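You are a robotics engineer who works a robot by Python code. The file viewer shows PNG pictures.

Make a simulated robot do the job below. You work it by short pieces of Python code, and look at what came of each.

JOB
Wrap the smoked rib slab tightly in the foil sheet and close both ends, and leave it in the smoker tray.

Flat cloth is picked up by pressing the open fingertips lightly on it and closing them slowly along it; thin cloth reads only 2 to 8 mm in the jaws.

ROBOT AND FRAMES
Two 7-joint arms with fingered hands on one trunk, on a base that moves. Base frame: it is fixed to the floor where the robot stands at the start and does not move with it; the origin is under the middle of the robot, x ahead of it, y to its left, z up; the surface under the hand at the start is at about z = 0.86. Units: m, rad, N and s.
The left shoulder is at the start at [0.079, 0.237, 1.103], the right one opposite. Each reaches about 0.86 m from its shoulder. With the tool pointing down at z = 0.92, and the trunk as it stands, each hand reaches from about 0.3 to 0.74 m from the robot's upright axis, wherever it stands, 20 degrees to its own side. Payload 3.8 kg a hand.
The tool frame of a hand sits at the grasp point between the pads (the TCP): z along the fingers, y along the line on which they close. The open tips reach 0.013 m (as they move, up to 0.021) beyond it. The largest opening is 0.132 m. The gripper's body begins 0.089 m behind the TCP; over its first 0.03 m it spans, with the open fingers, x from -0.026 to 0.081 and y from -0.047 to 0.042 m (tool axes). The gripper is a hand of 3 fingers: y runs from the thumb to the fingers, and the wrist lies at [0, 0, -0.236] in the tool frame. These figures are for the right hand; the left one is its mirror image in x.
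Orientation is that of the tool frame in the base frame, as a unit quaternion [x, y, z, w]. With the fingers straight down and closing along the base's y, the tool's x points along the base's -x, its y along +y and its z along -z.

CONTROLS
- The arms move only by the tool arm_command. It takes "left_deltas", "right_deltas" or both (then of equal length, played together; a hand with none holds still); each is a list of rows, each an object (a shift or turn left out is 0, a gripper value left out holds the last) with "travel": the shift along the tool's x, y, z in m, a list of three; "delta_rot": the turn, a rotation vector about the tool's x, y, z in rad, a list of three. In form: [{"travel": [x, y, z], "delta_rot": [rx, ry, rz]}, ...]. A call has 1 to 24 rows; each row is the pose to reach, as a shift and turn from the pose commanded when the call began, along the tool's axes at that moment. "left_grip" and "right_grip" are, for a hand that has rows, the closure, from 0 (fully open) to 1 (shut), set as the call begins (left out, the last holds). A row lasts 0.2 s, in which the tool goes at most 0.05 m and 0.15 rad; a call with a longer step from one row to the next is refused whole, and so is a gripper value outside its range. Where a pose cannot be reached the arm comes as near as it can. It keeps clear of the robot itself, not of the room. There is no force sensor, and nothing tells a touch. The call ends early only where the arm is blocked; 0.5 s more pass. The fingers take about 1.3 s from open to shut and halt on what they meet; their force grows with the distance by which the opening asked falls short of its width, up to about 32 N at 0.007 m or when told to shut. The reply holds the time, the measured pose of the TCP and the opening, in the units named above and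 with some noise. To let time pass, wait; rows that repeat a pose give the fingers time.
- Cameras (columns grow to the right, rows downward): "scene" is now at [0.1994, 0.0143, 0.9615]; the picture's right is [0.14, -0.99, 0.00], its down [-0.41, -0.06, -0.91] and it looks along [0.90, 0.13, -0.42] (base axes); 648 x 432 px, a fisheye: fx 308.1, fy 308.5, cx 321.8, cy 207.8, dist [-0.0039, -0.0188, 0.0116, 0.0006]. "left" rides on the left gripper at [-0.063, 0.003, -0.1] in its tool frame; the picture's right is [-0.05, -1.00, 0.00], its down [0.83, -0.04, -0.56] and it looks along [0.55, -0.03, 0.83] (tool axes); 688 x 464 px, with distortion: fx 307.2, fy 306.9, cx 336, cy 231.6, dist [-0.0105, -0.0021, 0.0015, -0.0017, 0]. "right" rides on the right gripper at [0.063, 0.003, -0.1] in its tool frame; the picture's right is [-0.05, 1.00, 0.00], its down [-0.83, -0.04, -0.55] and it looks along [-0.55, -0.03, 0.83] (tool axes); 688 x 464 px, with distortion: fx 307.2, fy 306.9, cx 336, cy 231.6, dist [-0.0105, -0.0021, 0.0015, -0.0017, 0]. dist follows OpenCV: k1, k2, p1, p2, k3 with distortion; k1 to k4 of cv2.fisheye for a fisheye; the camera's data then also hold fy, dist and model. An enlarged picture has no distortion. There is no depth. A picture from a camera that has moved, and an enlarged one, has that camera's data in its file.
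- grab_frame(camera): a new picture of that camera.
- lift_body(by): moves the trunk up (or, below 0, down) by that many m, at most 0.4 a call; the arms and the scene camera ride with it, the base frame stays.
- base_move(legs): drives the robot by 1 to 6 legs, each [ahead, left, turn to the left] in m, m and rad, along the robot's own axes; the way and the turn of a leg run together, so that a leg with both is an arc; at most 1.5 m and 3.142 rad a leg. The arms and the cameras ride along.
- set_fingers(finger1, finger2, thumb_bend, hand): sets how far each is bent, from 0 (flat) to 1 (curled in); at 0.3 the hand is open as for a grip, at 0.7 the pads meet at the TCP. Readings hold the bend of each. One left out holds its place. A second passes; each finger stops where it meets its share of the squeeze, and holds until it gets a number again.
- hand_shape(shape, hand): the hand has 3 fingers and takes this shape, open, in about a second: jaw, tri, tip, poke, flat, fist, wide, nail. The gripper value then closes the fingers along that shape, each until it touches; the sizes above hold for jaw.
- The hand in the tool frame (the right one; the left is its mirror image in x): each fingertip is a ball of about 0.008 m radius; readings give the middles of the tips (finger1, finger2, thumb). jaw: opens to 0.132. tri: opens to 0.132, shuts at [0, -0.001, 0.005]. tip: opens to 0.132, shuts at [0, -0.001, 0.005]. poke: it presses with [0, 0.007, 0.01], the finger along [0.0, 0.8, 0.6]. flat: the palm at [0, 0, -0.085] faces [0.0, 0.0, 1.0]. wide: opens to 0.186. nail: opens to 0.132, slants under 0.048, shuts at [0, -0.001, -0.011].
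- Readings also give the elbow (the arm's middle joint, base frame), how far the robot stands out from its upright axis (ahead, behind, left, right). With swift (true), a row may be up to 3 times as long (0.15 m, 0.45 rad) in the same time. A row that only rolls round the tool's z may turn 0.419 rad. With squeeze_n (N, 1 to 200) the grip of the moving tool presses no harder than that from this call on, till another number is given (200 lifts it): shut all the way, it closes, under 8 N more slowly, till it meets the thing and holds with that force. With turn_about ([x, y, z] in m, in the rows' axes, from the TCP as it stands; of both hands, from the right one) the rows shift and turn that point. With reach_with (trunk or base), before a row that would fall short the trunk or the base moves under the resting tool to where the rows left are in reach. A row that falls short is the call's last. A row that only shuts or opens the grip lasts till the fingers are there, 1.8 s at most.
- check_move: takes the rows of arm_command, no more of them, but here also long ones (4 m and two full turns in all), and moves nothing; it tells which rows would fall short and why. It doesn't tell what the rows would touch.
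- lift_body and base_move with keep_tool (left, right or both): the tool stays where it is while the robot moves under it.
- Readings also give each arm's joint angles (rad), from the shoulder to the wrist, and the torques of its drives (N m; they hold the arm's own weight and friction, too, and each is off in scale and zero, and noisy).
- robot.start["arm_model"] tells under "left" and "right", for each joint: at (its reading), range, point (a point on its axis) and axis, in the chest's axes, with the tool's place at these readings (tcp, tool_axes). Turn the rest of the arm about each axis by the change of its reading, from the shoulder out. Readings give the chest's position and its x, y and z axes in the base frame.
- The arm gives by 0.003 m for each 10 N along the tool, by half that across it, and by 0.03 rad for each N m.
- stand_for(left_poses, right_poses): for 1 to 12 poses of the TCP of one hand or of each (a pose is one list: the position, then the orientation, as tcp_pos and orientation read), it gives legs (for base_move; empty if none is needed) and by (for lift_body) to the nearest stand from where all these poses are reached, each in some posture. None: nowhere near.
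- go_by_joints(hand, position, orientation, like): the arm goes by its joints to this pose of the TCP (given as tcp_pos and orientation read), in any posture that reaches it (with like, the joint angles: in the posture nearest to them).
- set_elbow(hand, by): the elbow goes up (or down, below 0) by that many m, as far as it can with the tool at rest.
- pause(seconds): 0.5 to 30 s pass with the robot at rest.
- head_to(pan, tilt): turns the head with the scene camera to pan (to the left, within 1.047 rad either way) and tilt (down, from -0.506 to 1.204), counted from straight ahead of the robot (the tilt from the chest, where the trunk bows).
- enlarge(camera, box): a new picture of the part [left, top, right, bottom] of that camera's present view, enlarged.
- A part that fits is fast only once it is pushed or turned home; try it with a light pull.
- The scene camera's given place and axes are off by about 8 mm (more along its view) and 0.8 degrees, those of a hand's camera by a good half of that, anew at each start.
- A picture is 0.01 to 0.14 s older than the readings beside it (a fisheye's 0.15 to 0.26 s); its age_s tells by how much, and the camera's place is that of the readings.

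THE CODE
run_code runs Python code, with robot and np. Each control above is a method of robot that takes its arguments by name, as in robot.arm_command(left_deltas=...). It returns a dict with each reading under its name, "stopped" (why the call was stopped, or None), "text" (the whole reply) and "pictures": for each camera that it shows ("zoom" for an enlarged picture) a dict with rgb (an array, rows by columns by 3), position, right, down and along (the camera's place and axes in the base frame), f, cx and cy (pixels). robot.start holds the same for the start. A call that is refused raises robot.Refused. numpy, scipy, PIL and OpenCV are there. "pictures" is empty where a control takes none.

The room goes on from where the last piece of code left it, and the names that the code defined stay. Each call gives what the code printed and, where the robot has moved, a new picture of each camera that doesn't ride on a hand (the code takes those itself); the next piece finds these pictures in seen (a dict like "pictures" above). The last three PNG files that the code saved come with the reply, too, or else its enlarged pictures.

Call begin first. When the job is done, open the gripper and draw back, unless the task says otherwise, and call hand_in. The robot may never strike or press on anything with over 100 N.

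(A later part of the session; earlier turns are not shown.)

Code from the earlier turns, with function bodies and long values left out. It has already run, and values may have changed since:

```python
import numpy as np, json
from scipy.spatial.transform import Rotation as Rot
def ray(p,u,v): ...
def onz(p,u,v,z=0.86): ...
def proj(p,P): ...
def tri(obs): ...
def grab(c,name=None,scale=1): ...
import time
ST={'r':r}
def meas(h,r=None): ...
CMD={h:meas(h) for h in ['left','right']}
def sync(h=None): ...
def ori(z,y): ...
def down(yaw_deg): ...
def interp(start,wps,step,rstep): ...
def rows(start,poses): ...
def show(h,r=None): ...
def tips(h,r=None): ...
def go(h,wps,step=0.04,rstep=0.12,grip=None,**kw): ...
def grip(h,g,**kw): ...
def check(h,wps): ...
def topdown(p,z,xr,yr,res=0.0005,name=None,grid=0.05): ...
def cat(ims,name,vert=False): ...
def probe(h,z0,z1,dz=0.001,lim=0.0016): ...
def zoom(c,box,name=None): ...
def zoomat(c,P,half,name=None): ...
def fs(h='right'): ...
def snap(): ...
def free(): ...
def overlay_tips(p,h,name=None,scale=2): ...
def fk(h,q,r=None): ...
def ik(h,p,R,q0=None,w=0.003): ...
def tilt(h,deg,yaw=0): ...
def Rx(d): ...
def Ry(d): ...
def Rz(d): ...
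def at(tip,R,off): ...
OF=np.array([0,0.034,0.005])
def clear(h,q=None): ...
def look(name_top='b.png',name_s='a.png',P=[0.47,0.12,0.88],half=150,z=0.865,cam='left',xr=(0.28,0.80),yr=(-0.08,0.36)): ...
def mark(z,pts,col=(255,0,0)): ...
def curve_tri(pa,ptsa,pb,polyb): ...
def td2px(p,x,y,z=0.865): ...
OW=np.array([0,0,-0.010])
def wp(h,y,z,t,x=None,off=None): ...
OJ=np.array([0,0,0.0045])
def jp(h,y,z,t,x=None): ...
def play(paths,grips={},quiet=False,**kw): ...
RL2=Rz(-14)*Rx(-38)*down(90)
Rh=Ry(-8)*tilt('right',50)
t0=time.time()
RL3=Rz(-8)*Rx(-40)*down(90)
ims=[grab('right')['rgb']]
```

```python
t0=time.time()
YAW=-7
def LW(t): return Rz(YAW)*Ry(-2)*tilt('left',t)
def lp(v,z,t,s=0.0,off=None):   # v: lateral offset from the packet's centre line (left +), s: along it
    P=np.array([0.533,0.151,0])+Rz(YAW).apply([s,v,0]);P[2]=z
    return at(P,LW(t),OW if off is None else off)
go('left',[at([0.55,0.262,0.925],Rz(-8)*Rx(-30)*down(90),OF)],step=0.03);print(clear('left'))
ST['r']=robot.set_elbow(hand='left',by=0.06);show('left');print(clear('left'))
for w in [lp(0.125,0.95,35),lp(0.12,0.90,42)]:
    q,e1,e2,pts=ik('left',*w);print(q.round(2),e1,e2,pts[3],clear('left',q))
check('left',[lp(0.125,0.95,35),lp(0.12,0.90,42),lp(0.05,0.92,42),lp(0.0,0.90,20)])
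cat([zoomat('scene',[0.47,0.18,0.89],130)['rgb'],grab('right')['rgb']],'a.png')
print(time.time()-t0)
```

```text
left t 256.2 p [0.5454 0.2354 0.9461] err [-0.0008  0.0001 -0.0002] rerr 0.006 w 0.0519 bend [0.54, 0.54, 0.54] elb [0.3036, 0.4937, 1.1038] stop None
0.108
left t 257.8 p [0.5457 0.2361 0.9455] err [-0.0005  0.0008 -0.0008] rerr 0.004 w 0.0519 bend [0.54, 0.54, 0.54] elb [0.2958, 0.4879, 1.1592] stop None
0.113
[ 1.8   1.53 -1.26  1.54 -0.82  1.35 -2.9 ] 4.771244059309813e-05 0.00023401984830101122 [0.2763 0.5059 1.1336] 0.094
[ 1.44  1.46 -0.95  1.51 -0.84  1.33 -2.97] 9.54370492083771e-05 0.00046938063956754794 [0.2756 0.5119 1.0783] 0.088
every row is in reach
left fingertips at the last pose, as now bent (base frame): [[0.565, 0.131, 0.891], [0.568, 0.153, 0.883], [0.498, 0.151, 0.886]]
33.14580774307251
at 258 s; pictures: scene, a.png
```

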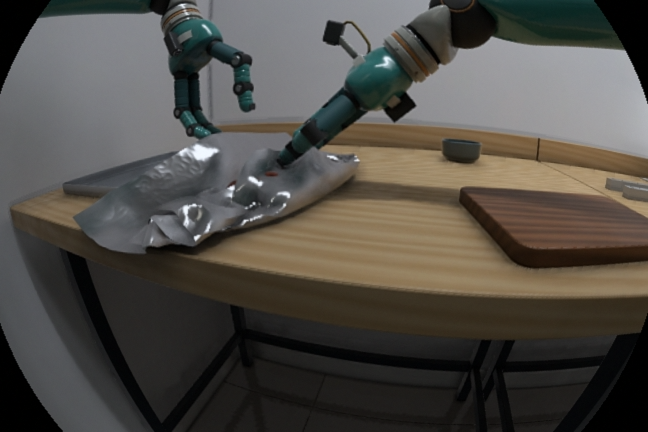

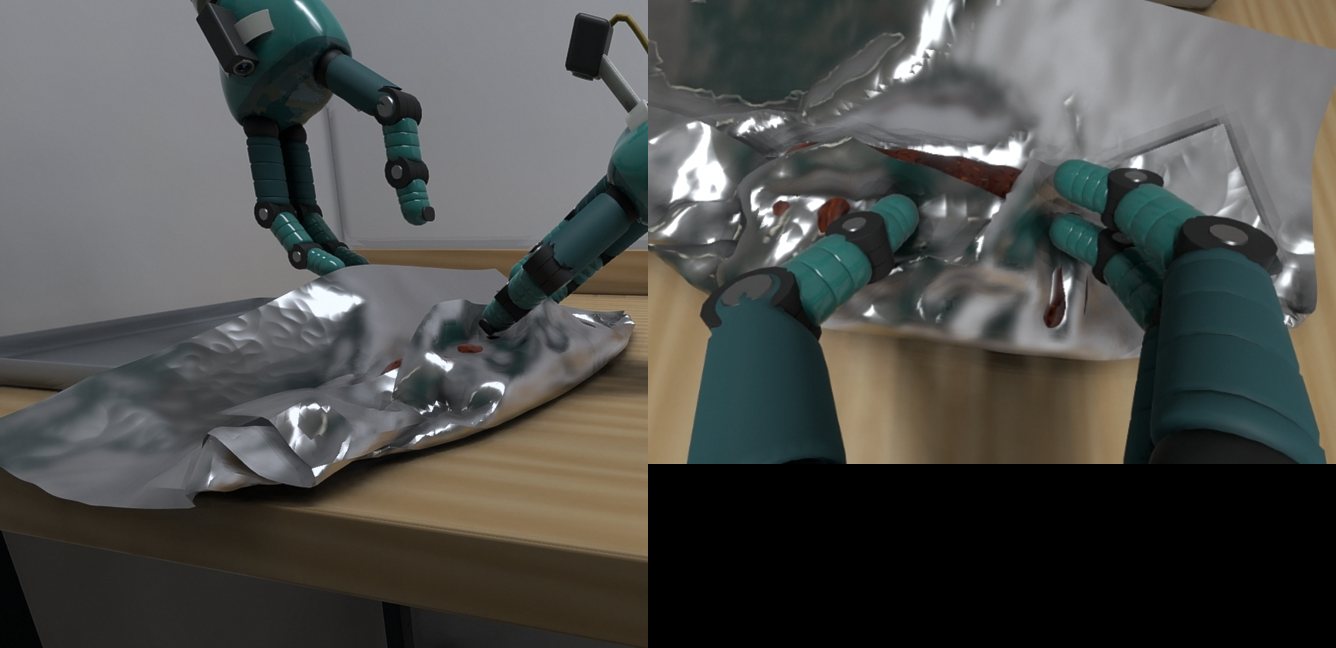

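```python
t0=time.time()
go('left',[at([0.55,0.285,0.935],Rz(-8)*Rx(-28)*down(90),OF),lp(0.14,0.95,32,off=OJ)],step=0.03,rstep=0.145);print(clear('left'),ST['r']['left_joint angles'])
pl=grab('left');pr=grab('right');ps=zoomat('scene',[0.47,0.2,0.89],130)
cat([ps['rgb'],pl['rgb']],'a.png')
print(time.time()-t0)
```

```text
left t 260.9 p [0.5511 0.2923 0.9532] err [ 0.0009 -0.     -0.0006] rerr 0.006 w 0.0519 bend [0.54, 0.54, 0.54] elb [0.272, 0.506, 1.1422] stop None
0.095 [1.817, 1.536, -1.251, 1.501, -0.862, 1.421, -2.913]
24.076393127441406
at 261 s; pictures: scene, a.png
```

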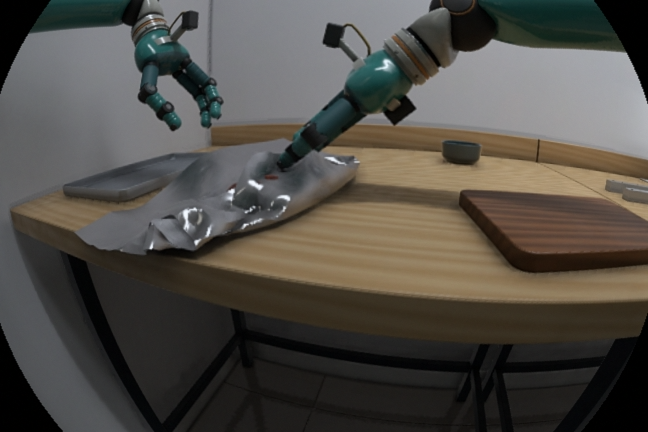

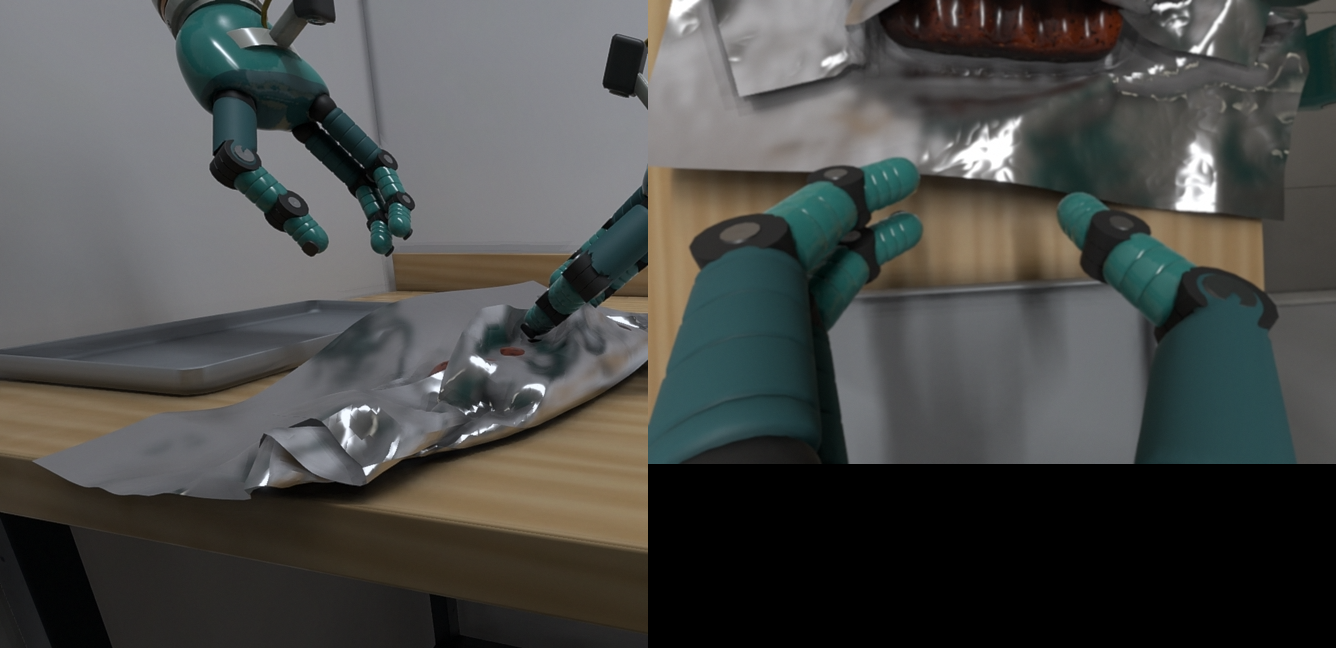

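```python
curve_tri(pl,[(10,168),(100,170),(170,172),(270,175),(340,182),(400,190),(500,210),(560,215),(636,219)],ps,[(33,461),(100,437),(160,414),(240,402),(300,368),(340,335),(385,304),(450,290),(535,282)])
```

```text
(10, 168) [0.7293 0.2478 0.9071] 0.0002 [514. 284.]
(100, 170) [0.6777 0.2538 0.9085] 0.0004 [485. 287.]
(170, 172) [0.6379 0.2595 0.9099] 0.0007 [457. 289.]
(270, 175) [0.5854 0.2649 0.9083] 0.0 [418. 297.]
(340, 182) [0.5479 0.2716 0.9043] 0.0003 [379. 308.]
(400, 190) [0.5126 0.2775 0.8908] 0.0003 [340. 335.]
(500, 210) [0.4401 0.2941 0.8642] 0.0002 [230. 404.]
(560, 215) [0.4015 0.3007 0.8673] 0.0001 [148. 419.]
(636, 219) [0.3537 0.3052 0.8663] 0.0042 [ 33. 461.]
at 261 s; pictures: none, as the robot has not moved
```

```python
t0=time.time()
def lp(v,z,t,s=0.0,off=None,yaw=None):
    P=np.array([0.533,0.151,0])+Rz(YAW).apply([s,v,0]);P[2]=z
    return at(P,Rz(YAW if yaw is None else yaw)*Ry(-3)*tilt('left',t),OJ if off is None else off)
wps=[lp(0.148,0.90,38,0.037,yaw=-3),lp(0.145,0.879,42,0.037,yaw=-3)]
go('left',wps,step=0.025);print(clear('left'),ST['r']['left_joint angles'])
go('left',[lp(0.115,0.880,42,0.037,yaw=-3),lp(0.10,0.89,42,0.037,yaw=-3),lp(0.085,0.904,42,0.03,yaw=-4),lp(0.068,0.915,42,0.02,yaw=-5)],step=0.011);print(clear('left'))
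ims=[zoomat('scene',[0.47,0.18,0.89],130)['rgb'],grab('left')['rgb']];cat(ims,'a.png')
print(time.time()-t0)
```

```text
left t 262.2 p [0.5879 0.2952 0.8837] err [0.0005 0.0018 0.0014] rerr 0.004 w 0.0519 bend [0.54, 0.54, 0.54] elb [0.2934, 0.4984, 1.0576] stop None
0.101 [1.388, 1.354, -0.836, 1.293, -0.925, 1.408, -3.018]
left t 264.6 p [0.5602 0.2191 0.9189] err [-0.001   0.      0.0006] rerr 0.004 w 0.0519 bend [0.54, 0.54, 0.54] elb [0.2932, 0.5, 1.0671] stop None
0.102
41.548377990722656
at 265 s; pictures: scene, a.png
```

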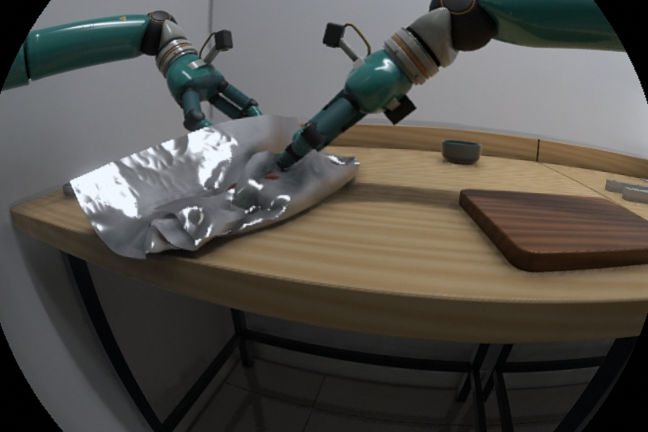

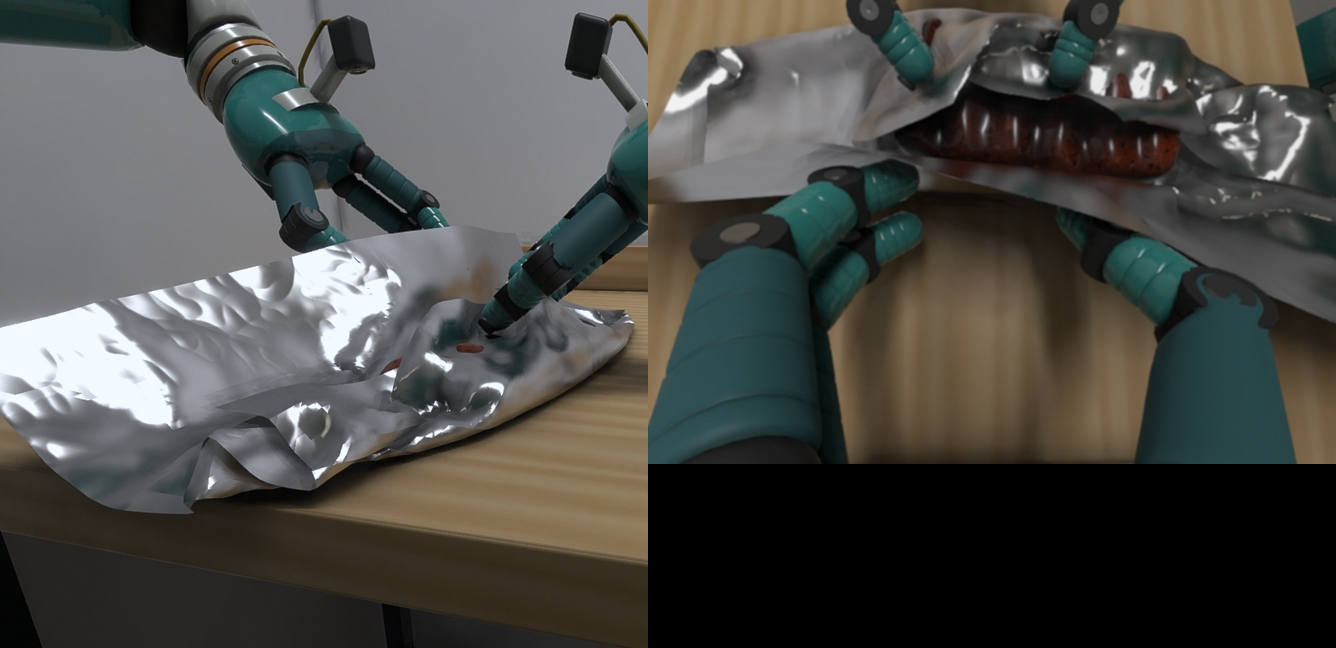

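```python
t0=time.time()
go('left',[lp(0.068,0.913,42,0.0,yaw=-6)],step=0.004,grip=0.0);fs('left')
go('left',[lp(0.05,0.918,40,-0.002),lp(0.034,0.918,38,-0.002)],step=0.009);print(clear('left'))
ims=[zoomat('scene',[0.47,0.18,0.89],130)['rgb'],grab('left')['rgb']];cat(ims,'a.png')
grab('right','b.png')
print(time.time()-t0)
```

```text
left t 266.5 p [0.5403 0.2221 0.9154] err [-0.0011  0.0006 -0.0009] rerr 0.004 w 0.132 bend [0.3, 0.3, 0.28] elb [0.28, 0.5079, 1.0696] stop None
jaw 0.132 [0.3, 0.3, 0.28] [[-0.0122, 0.0745, 0.0067], [0.012, 0.074, 0.0065], [0.0004, -0.0754, 0.0041]] None
left t 267.9 p [0.535  0.1873 0.9219] err [-0.0003 -0.0005  0.0004] rerr 0.003 w 0.132 bend [0.3, 0.3, 0.28] elb [0.294, 0.4956, 1.0729] stop None
0.104
46.910401344299316
at 268 s; pictures: scene, a.png, b.png
```

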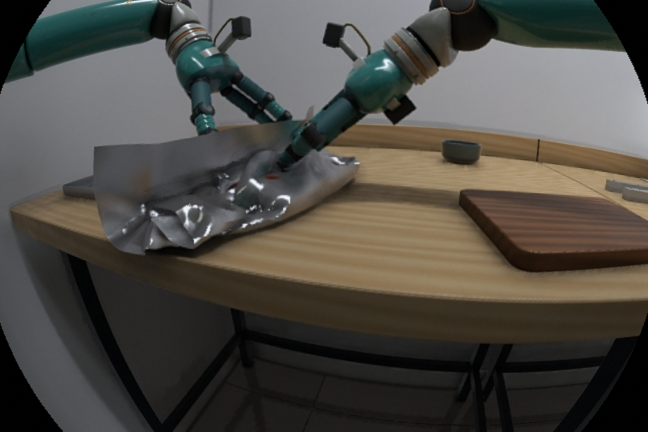

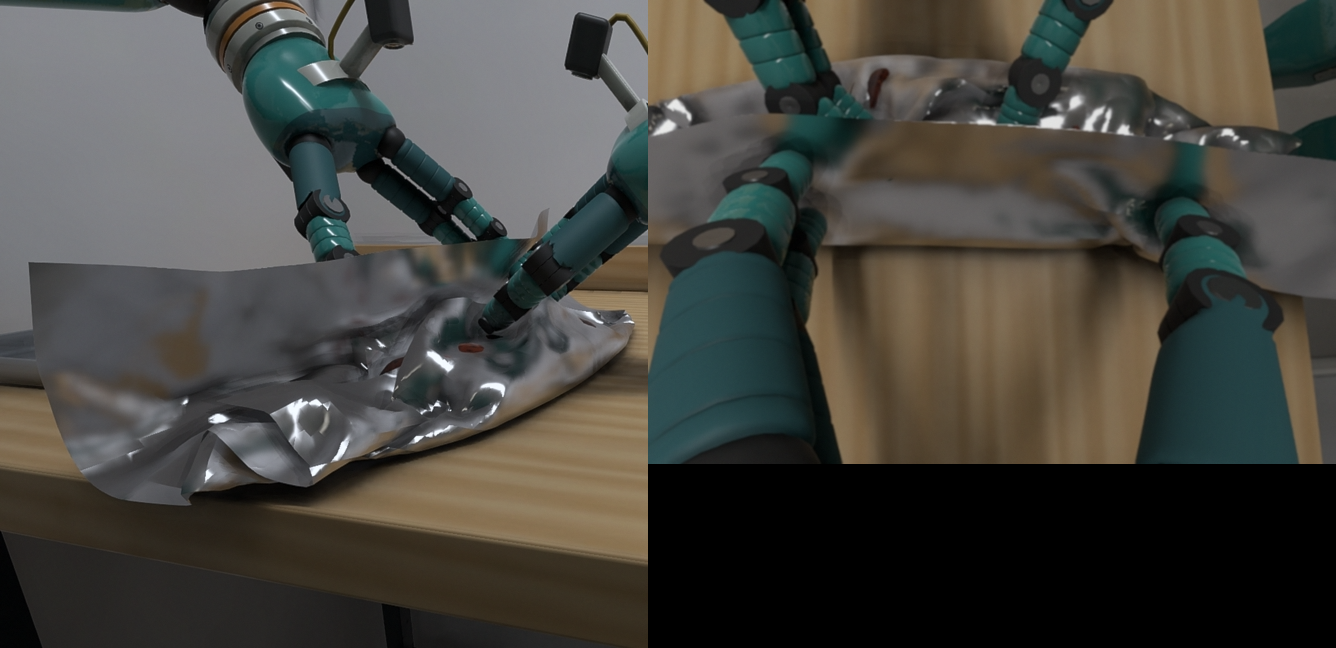

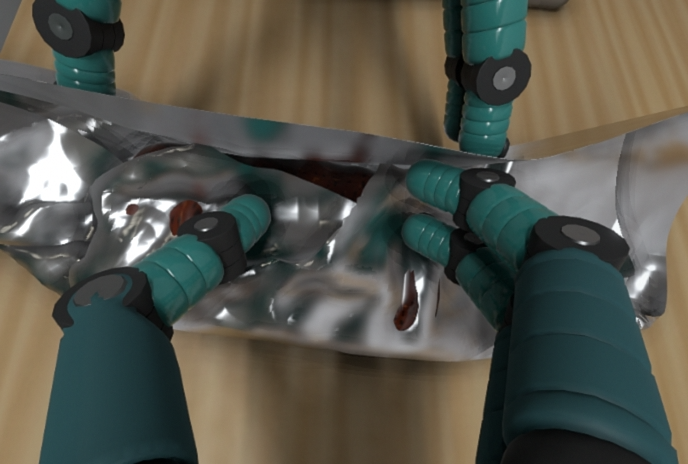

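```python
t0=time.time()
pR=CMD['right'][0]
play({'right':interp(CMD['right'],[(pR+[0,-0.012,0.005],None),(pR+[0,-0.04,0.02],None)],0.012,0.1),'left':interp(CMD['left'],[lp(0.022,0.916,36,-0.002)],0.004,0.1)})
go('right',[(pR+[0,-0.13,0.07],None)],step=0.04)
ims=[grab('left')['rgb']]
go('left',[lp(0.008,0.911,30,-0.002),lp(0.0,0.905,24,-0.002)],step=0.007,rstep=0.08);print(tips('left'))
ims.append(grab('left')['rgb']);cat(ims,'b.png')
cat([zoomat('scene',[0.47,0.16,0.89],130)['rgb'],grab('right')['rgb']],'a.png')
print(time.time()-t0)
```

```text
right t 269.5 p [0.5553 0.104  0.9279] err [ 0.001   0.001  -0.0008] rerr 0.000 w 0.0527 bend [0.54, 0.54, 0.54] elb [0.4103, -0.3464, 1.0997] stop None
left t 269.5 p [0.5335 0.1754 0.9195] err [-0.0003 -0.0003 -0.0001] rerr 0.009 w 0.132 bend [0.3, 0.3, 0.28] elb [0.3046, 0.4917, 1.0721] stop None
right t 270.6 p [0.5539 0.0139 0.9786] err [-0.0004  0.0009 -0.0001] rerr 0.002 w 0.0527 bend [0.54, 0.54, 0.54] elb [0.3718, -0.4189, 1.1198] stop None
left t 272.1 p [0.53   0.1538 0.9076] err [-0.001   0.0007 -0.0015] rerr 0.006 w 0.132 bend [0.3, 0.3, 0.28] elb [0.3307, 0.4658, 1.0809] stop None
[[0.6022 0.1308 0.9105]
 [0.6049 0.1529 0.9009]
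 [0.4554 0.1618 0.8995]]
63.5870566368103
at 272 s; pictures: scene, b.png, a.png
```

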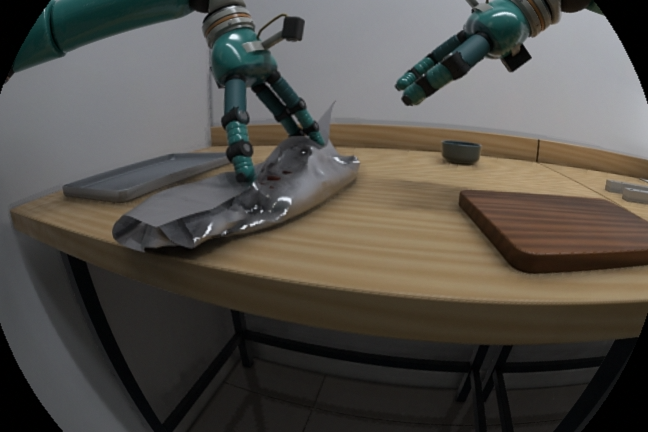

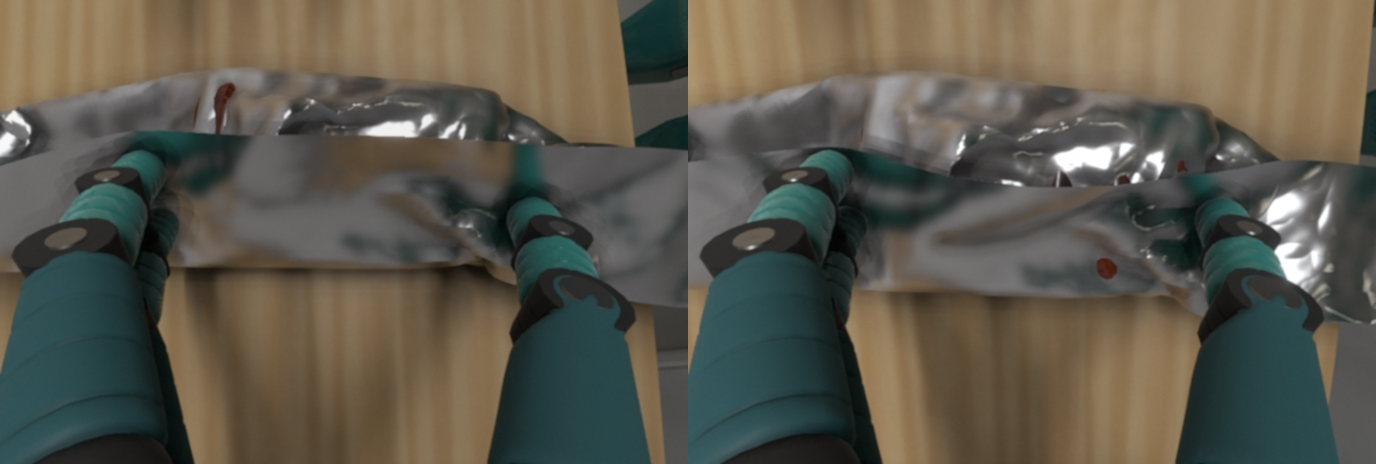

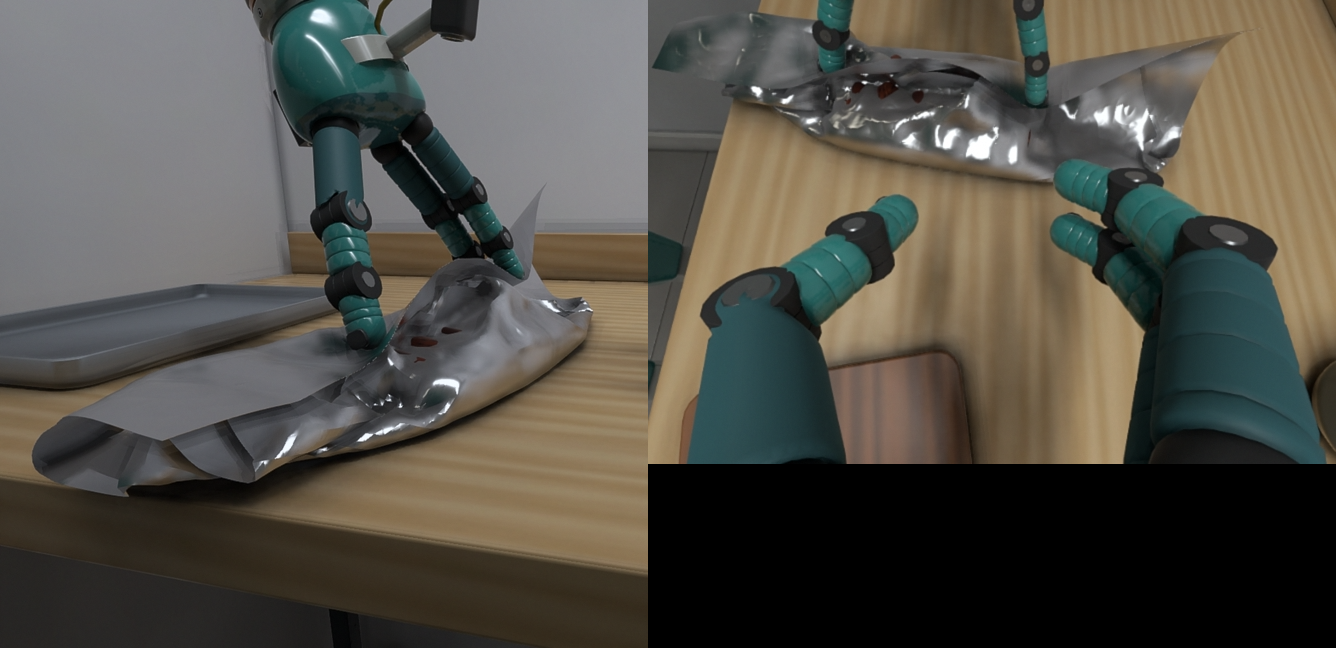

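```python
t0=time.time()
go('right',[([0.58,0.0,1.0],Ry(0)*tilt('right',58))],step=0.04,grip=0.0)
go('left',[lp(0.004,0.910,28,0.0),lp(0.008,0.910,32,0.035),lp(0.008,0.908,32,0.07)],step=0.008,rstep=0.08);print(tips('left'))
grab('left','b.png')
cat([zoomat('scene',[0.47,0.16,0.89],130)['rgb'],grab('right')['rgb']],'a.png')
print(time.time()-t0)
```

```text
right t 273.3 p [ 0.5802 -0.0005  0.9988] err [ 0.0002 -0.0005 -0.0012] rerr 0.006 w 0.1316 bend [0.3, 0.3, 0.31] elb [0.3767, -0.4171, 1.0955] stop None
left t 276.0 p [0.6033 0.1528 0.9122] err [-0.0002 -0.      0.0004] rerr 0.004 w 0.1319 bend [0.3, 0.3, 0.3] elb [0.3607, 0.4375, 1.0679] stop None
[[0.6753 0.1297 0.917 ]
 [0.6781 0.1501 0.9043]
 [0.5293 0.1598 0.9055]]
68.87218523025513
at 276 s; pictures: scene, b.png, a.png
```

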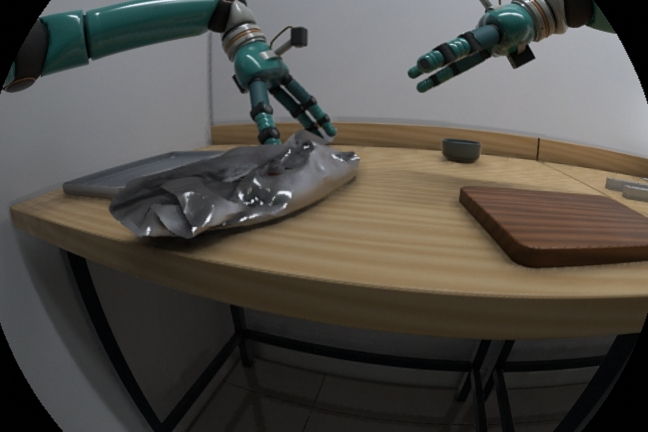

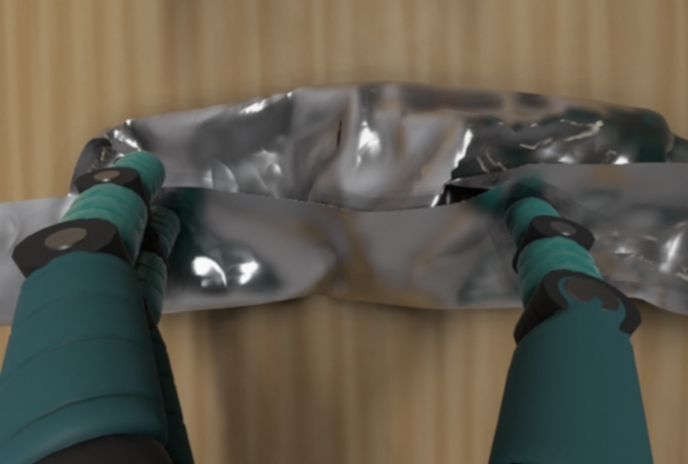

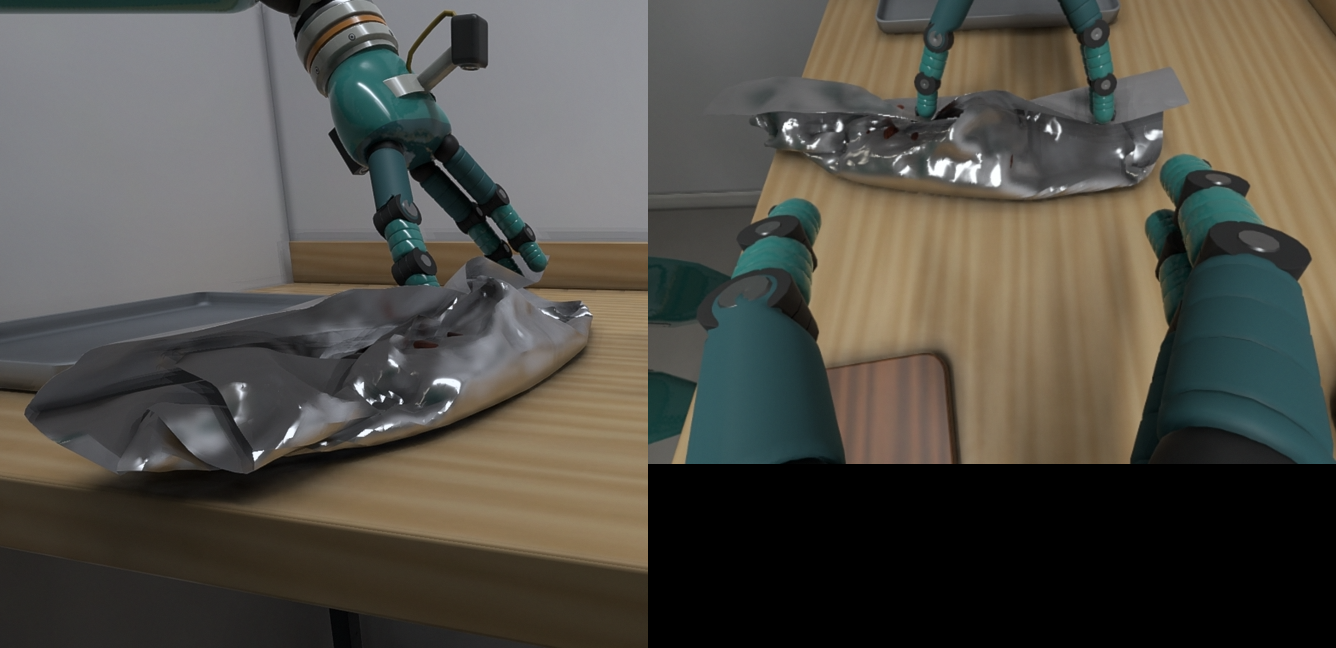

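```python
t0=time.time()
def pose_tips(h,thumb,fing,t):
    # pose that puts the thumb tip at 'thumb' and the lower (outer) finger tip toward 'fing'; t = sideways tilt
    ft=np.array(ST['r'][h+'_fingertips']);thumb=np.array(thumb,float);fing=np.array(fing,float)
    R0=tilt(h,t);lo=int(np.argmin(R0.apply(ft[:2])[:,2]))
    a=R0.apply(ft[lo]-ft[2]);b=fing-thumb
    ax=np.cross(a,b);ang=np.arctan2(np.linalg.norm(ax),a@b)
    R=Rot.from_rotvec(ax/np.linalg.norm(ax)*ang)*R0
    return (thumb-R.apply(ft[2]),R)
w=pose_tips('left',[0.525,0.155,0.900],[0.672,0.148,0.877],26)
check('left',w)
go('left',w,step=0.006,rstep=0.05);print(tips('left'))
grab('left','b.png')
cat([zoomat('scene',[0.47,0.16,0.89],130)['rgb'],grab('right')['rgb']],'a.png')
print(time.time()-t0)
```

```text
every row is in reach
left fingertips at the last pose, as now bent (base frame): [[0.67, 0.127, 0.888], [0.672, 0.149, 0.878], [0.524, 0.156, 0.899]]
left t 277.1 p [0.5986 0.149  0.8971] err [-0.0006  0.0004  0.0016] rerr 0.004 w 0.1319 bend [0.3, 0.3, 0.3] elb [0.3767, 0.4109, 1.0687] stop None
[[0.6706 0.1265 0.8893]
 [0.6715 0.1481 0.8785]
 [0.5245 0.1556 0.9017]]
30.991406202316284
at 277 s; pictures: scene, b.png, a.png
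```

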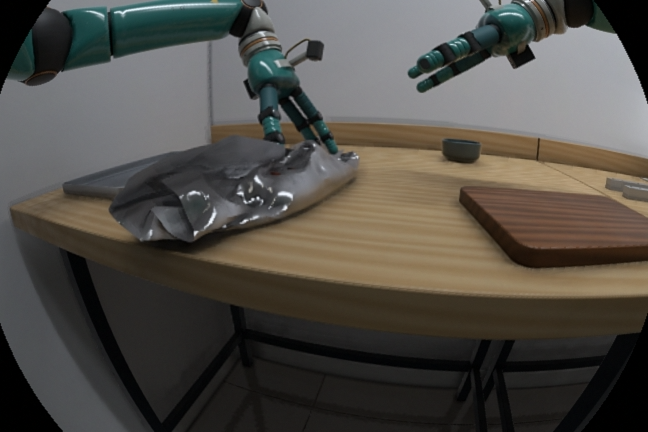

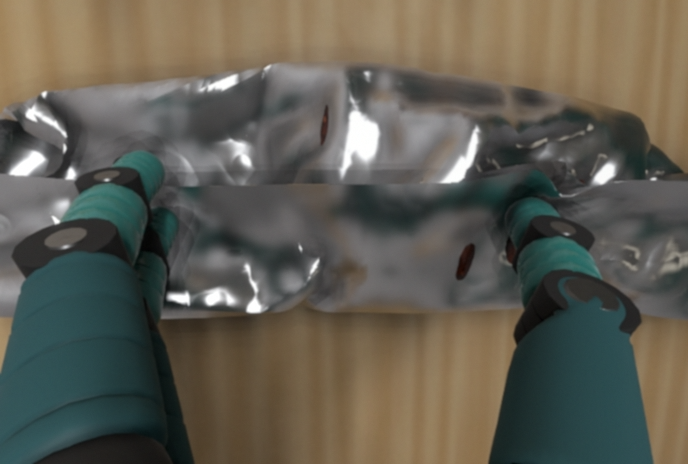

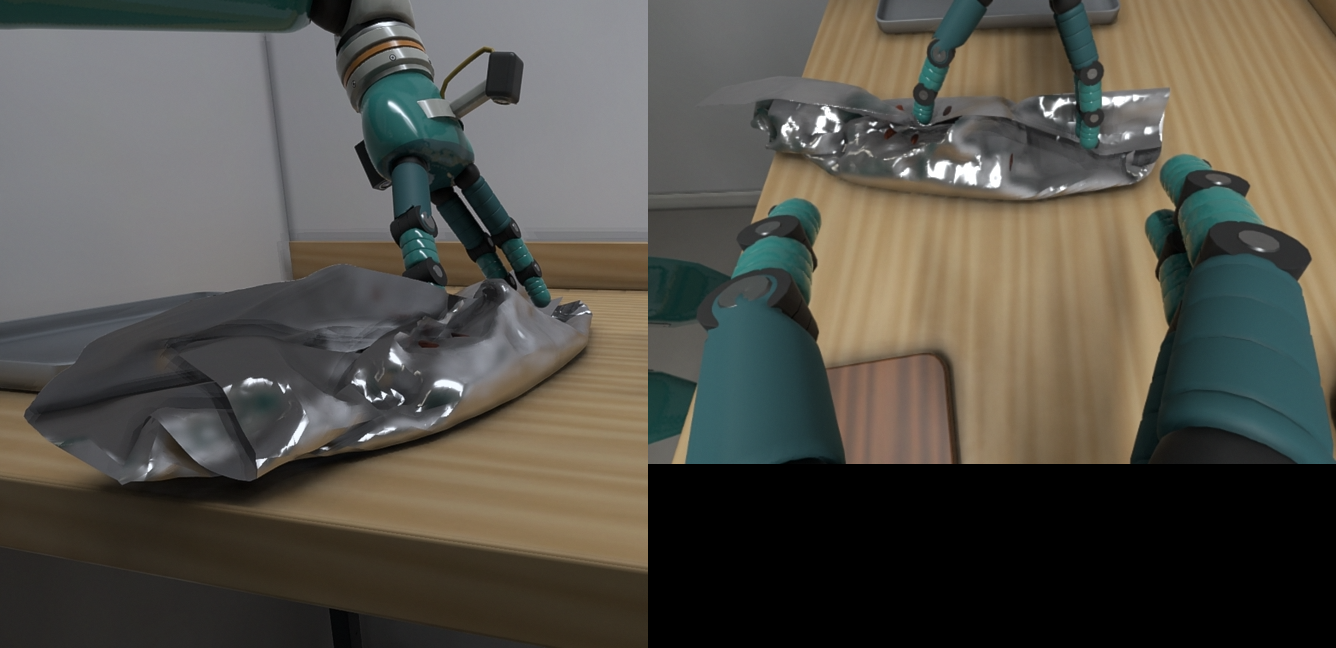

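```python
t0=time.time()
Rn=Rz(-7)*down(0)
go('right',[([0.42,0.05,0.99],Rz(-7)*tilt('right',20)),([0.403,0.20,0.955],Rn)],step=0.04,grip=0.62,rstep=0.14)
ims=[grab('right')['rgb']]
go('right',[([0.403,0.198,0.925],Rn),([0.402,0.188,0.90],Rn),([0.402,0.186,0.881],Rn)],step=0.01);print(tips('right'))
ims.append(grab('right')['rgb']);cat(ims,'b.png')
cat([zoomat('scene',[0.47,0.16,0.89],130)['rgb'],grab('left')['rgb']],'a.png')
print(time.time()-t0)
```

```text
right t 279.4 p [0.403  0.1999 0.9539] err [ 0.     -0.0001 -0.0011] rerr 0.007 w 0.0488 bend [0.56, 0.55, 0.55] elb [0.3697, -0.0924, 1.2179] stop None
right t 281.8 p [0.4018 0.1869 0.8808] err [-0.0002  0.0009 -0.0002] rerr 0.004 w 0.0495 bend [0.55, 0.55, 0.55] elb [0.3851, -0.1033, 1.1921] stop None
[[0.436  0.1945 0.8767]
 [0.4322 0.1709 0.8761]
 [0.3682 0.191  0.8761]]
74.91552996635437
at 282 s; pictures: scene, b.png, a.png
```

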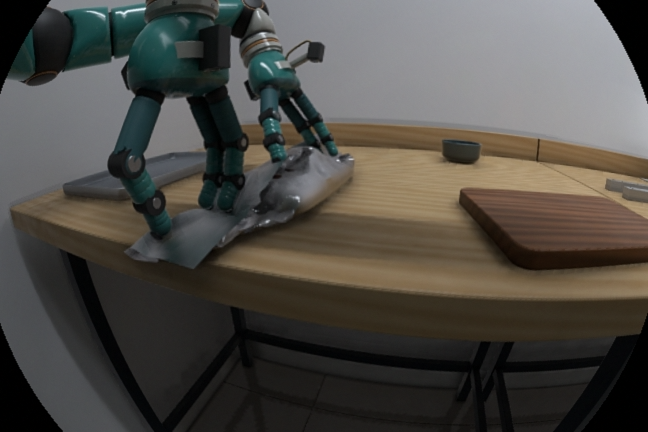

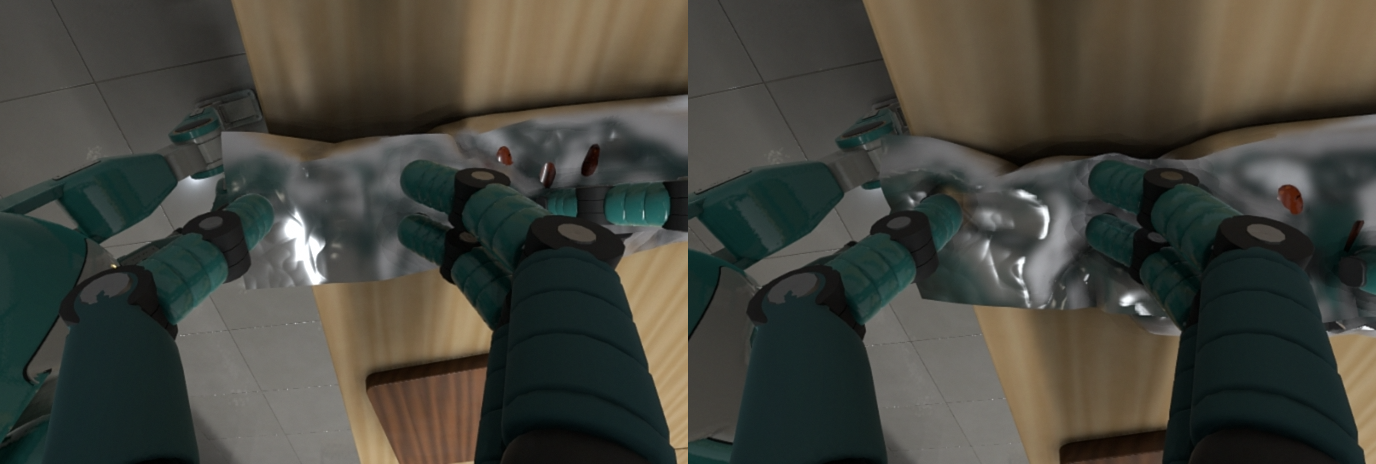

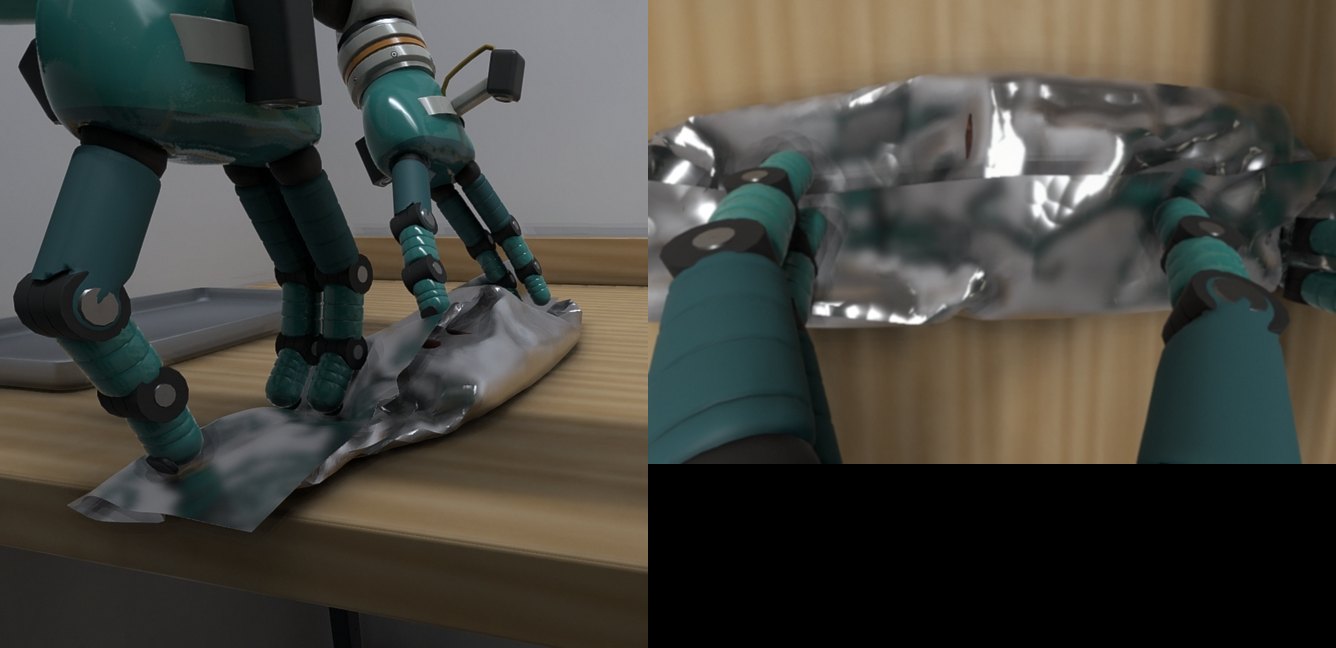

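```python
t0=time.time()
def press(h,xy,R,z,zup=0.897,step=0.012):
    p=CMD[h][0]
    go(h,[([p[0],p[1],max(zup,p[2])],None),([xy[0],xy[1],zup],R),([xy[0],xy[1],z],R)],step=step,quiet=True)
    print(h,'tips',tips(h).round(4).tolist(),'err %.4f'%(meas(h)[0][2]-z))
go('right',[([0.402,0.186,0.877],Rn)],step=0.01);print(tips('right'))
press('right',[0.405,0.203],Rz(-7)*down(0),0.877)
ims=[grab('right')['rgb']]
press('right',[0.408,0.155],Rz(-14)*down(0),0.877)
ims.append(grab('right')['rgb']);cat(ims,'b.png')
go('right',[([0.408,0.155,0.92],None),([0.45,0.03,1.0],tilt('right',45))],step=0.04,rstep=0.14,grip=0.0)
cat([zoomat('scene',[0.47,0.16,0.89],130)['rgb'],grab('right')['rgb']],'a.png')
print(time.time()-t0)
```

```text
right t 282.4 p [0.4029 0.1873 0.8772] err [0.0009 0.0013 0.0002] rerr 0.004 w 0.0499 bend [0.55, 0.55, 0.55] elb [0.3861, -0.1, 1.1881] stop None
[[0.4367 0.1956 0.871 ]
 [0.4348 0.1712 0.8712]
 [0.3694 0.1914 0.8724]]
right tips [[0.4394, 0.2109, 0.8721], [0.4362, 0.1871, 0.8718], [0.3716, 0.2068, 0.8724]] err 0.0001
right tips [[0.4433, 0.1598, 0.8736], [0.4379, 0.137, 0.8735], [0.3761, 0.1641, 0.8737]] err 0.0016
right t 289.2 p [0.452  0.0311 1.0003] err [0.002  0.0011 0.0003] rerr 0.006 w 0.1317 bend [0.3, 0.3, 0.3] elb [0.3609, -0.4215, 1.1664] stop None
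86.13320732116699
at 289 s; pictures: scene, b.png, a.png
```

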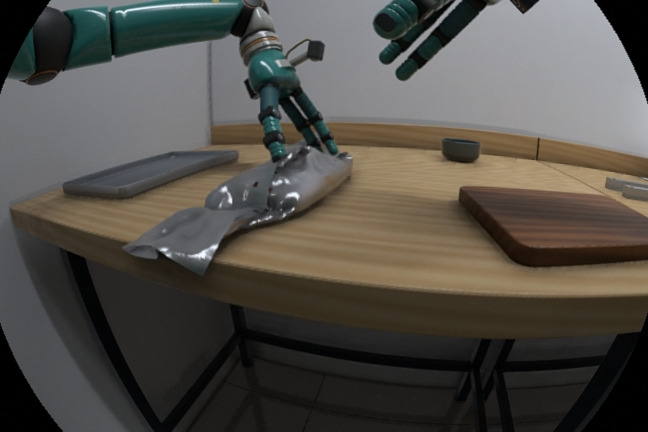

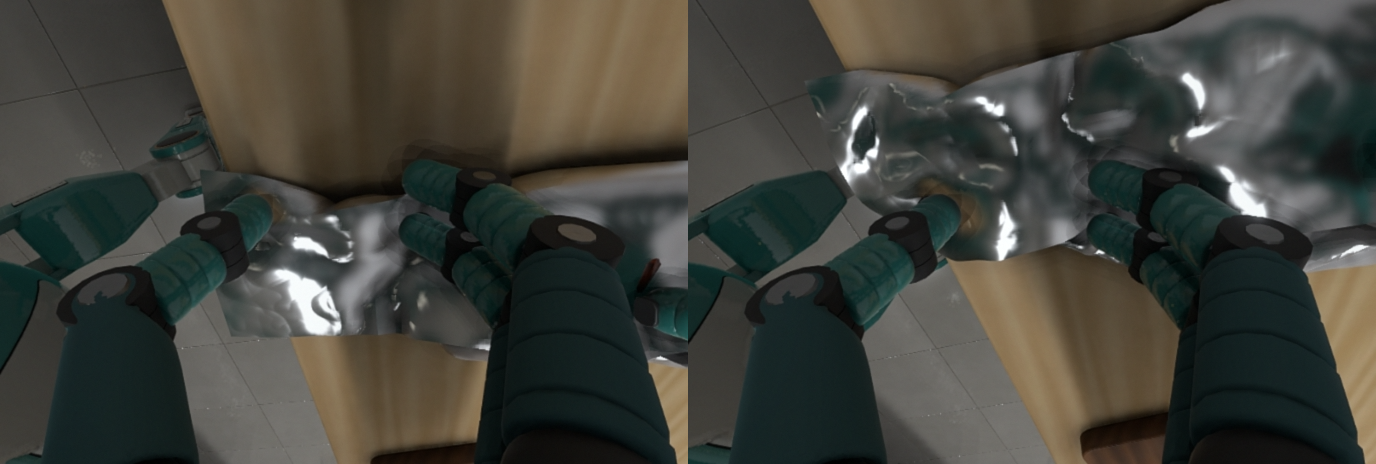

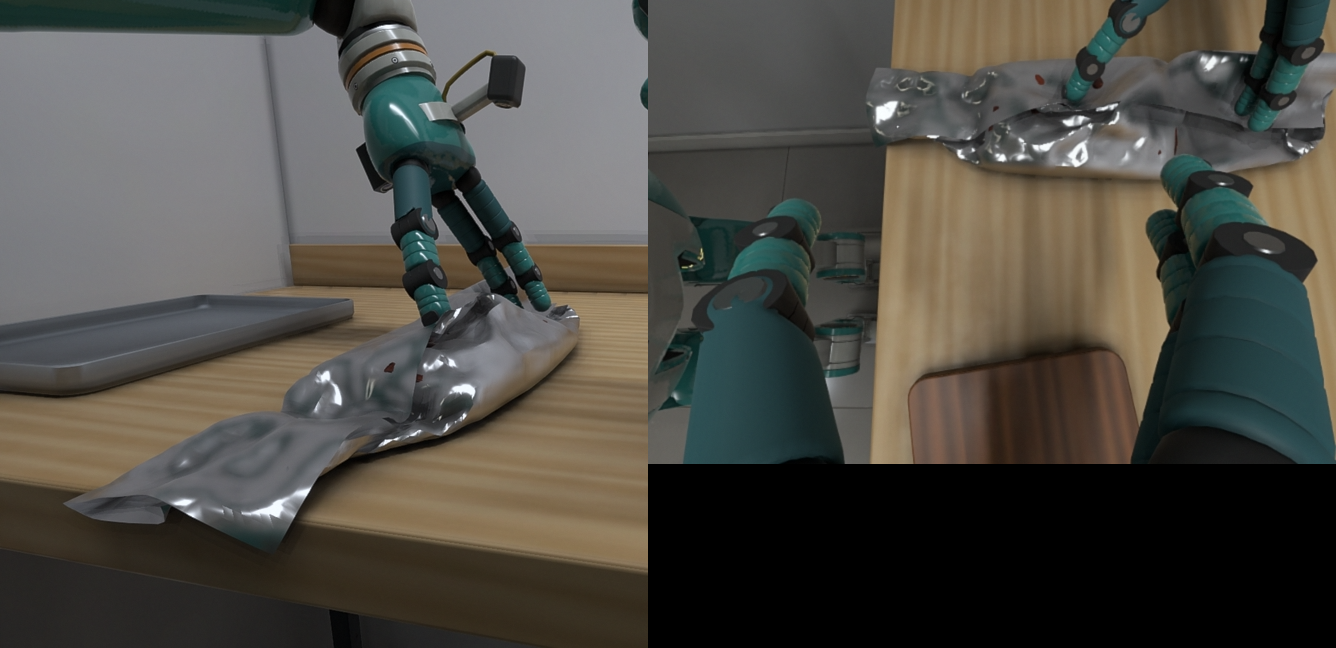

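```python
t0=time.time()
pL=CMD['left'][0]
play({'left':interp(CMD['left'],[(pL+[0,0.005,0.03],None),([0.65,0.22,0.96],Rz(-7)*tilt('left',25))],0.03,0.1),'right':interp(CMD['right'],[([0.57,0.06,1.0],tilt('right',45))],0.03,0.1)})
pr=grab('right')
cat([topdown(pr,0.875,(0.30,0.80),(0.02,0.30),res=0.0007),zoomat('scene',[0.50,0.16,0.89],110)['rgb']],'a.png')
cat([pr['rgb'],grab('left')['rgb']],'b.png')
print(time.time()-t0)
```

```text
left t 290.9 p [0.6502 0.2226 0.9585] err [ 0.0002  0.0026 -0.0015] rerr 0.001 w 0.1318 bend [0.3, 0.3, 0.3] elb [0.3835, 0.4043, 1.1073] stop None
right t 290.9 p [0.5706 0.0606 0.9994] err [ 0.0006  0.0006 -0.0006] rerr 0.005 w 0.1317 bend [0.3, 0.3, 0.3] elb [0.4025, -0.355, 1.1438] stop None
22.840710878372192
at 291 s; pictures: scene, a.png, b.png
```

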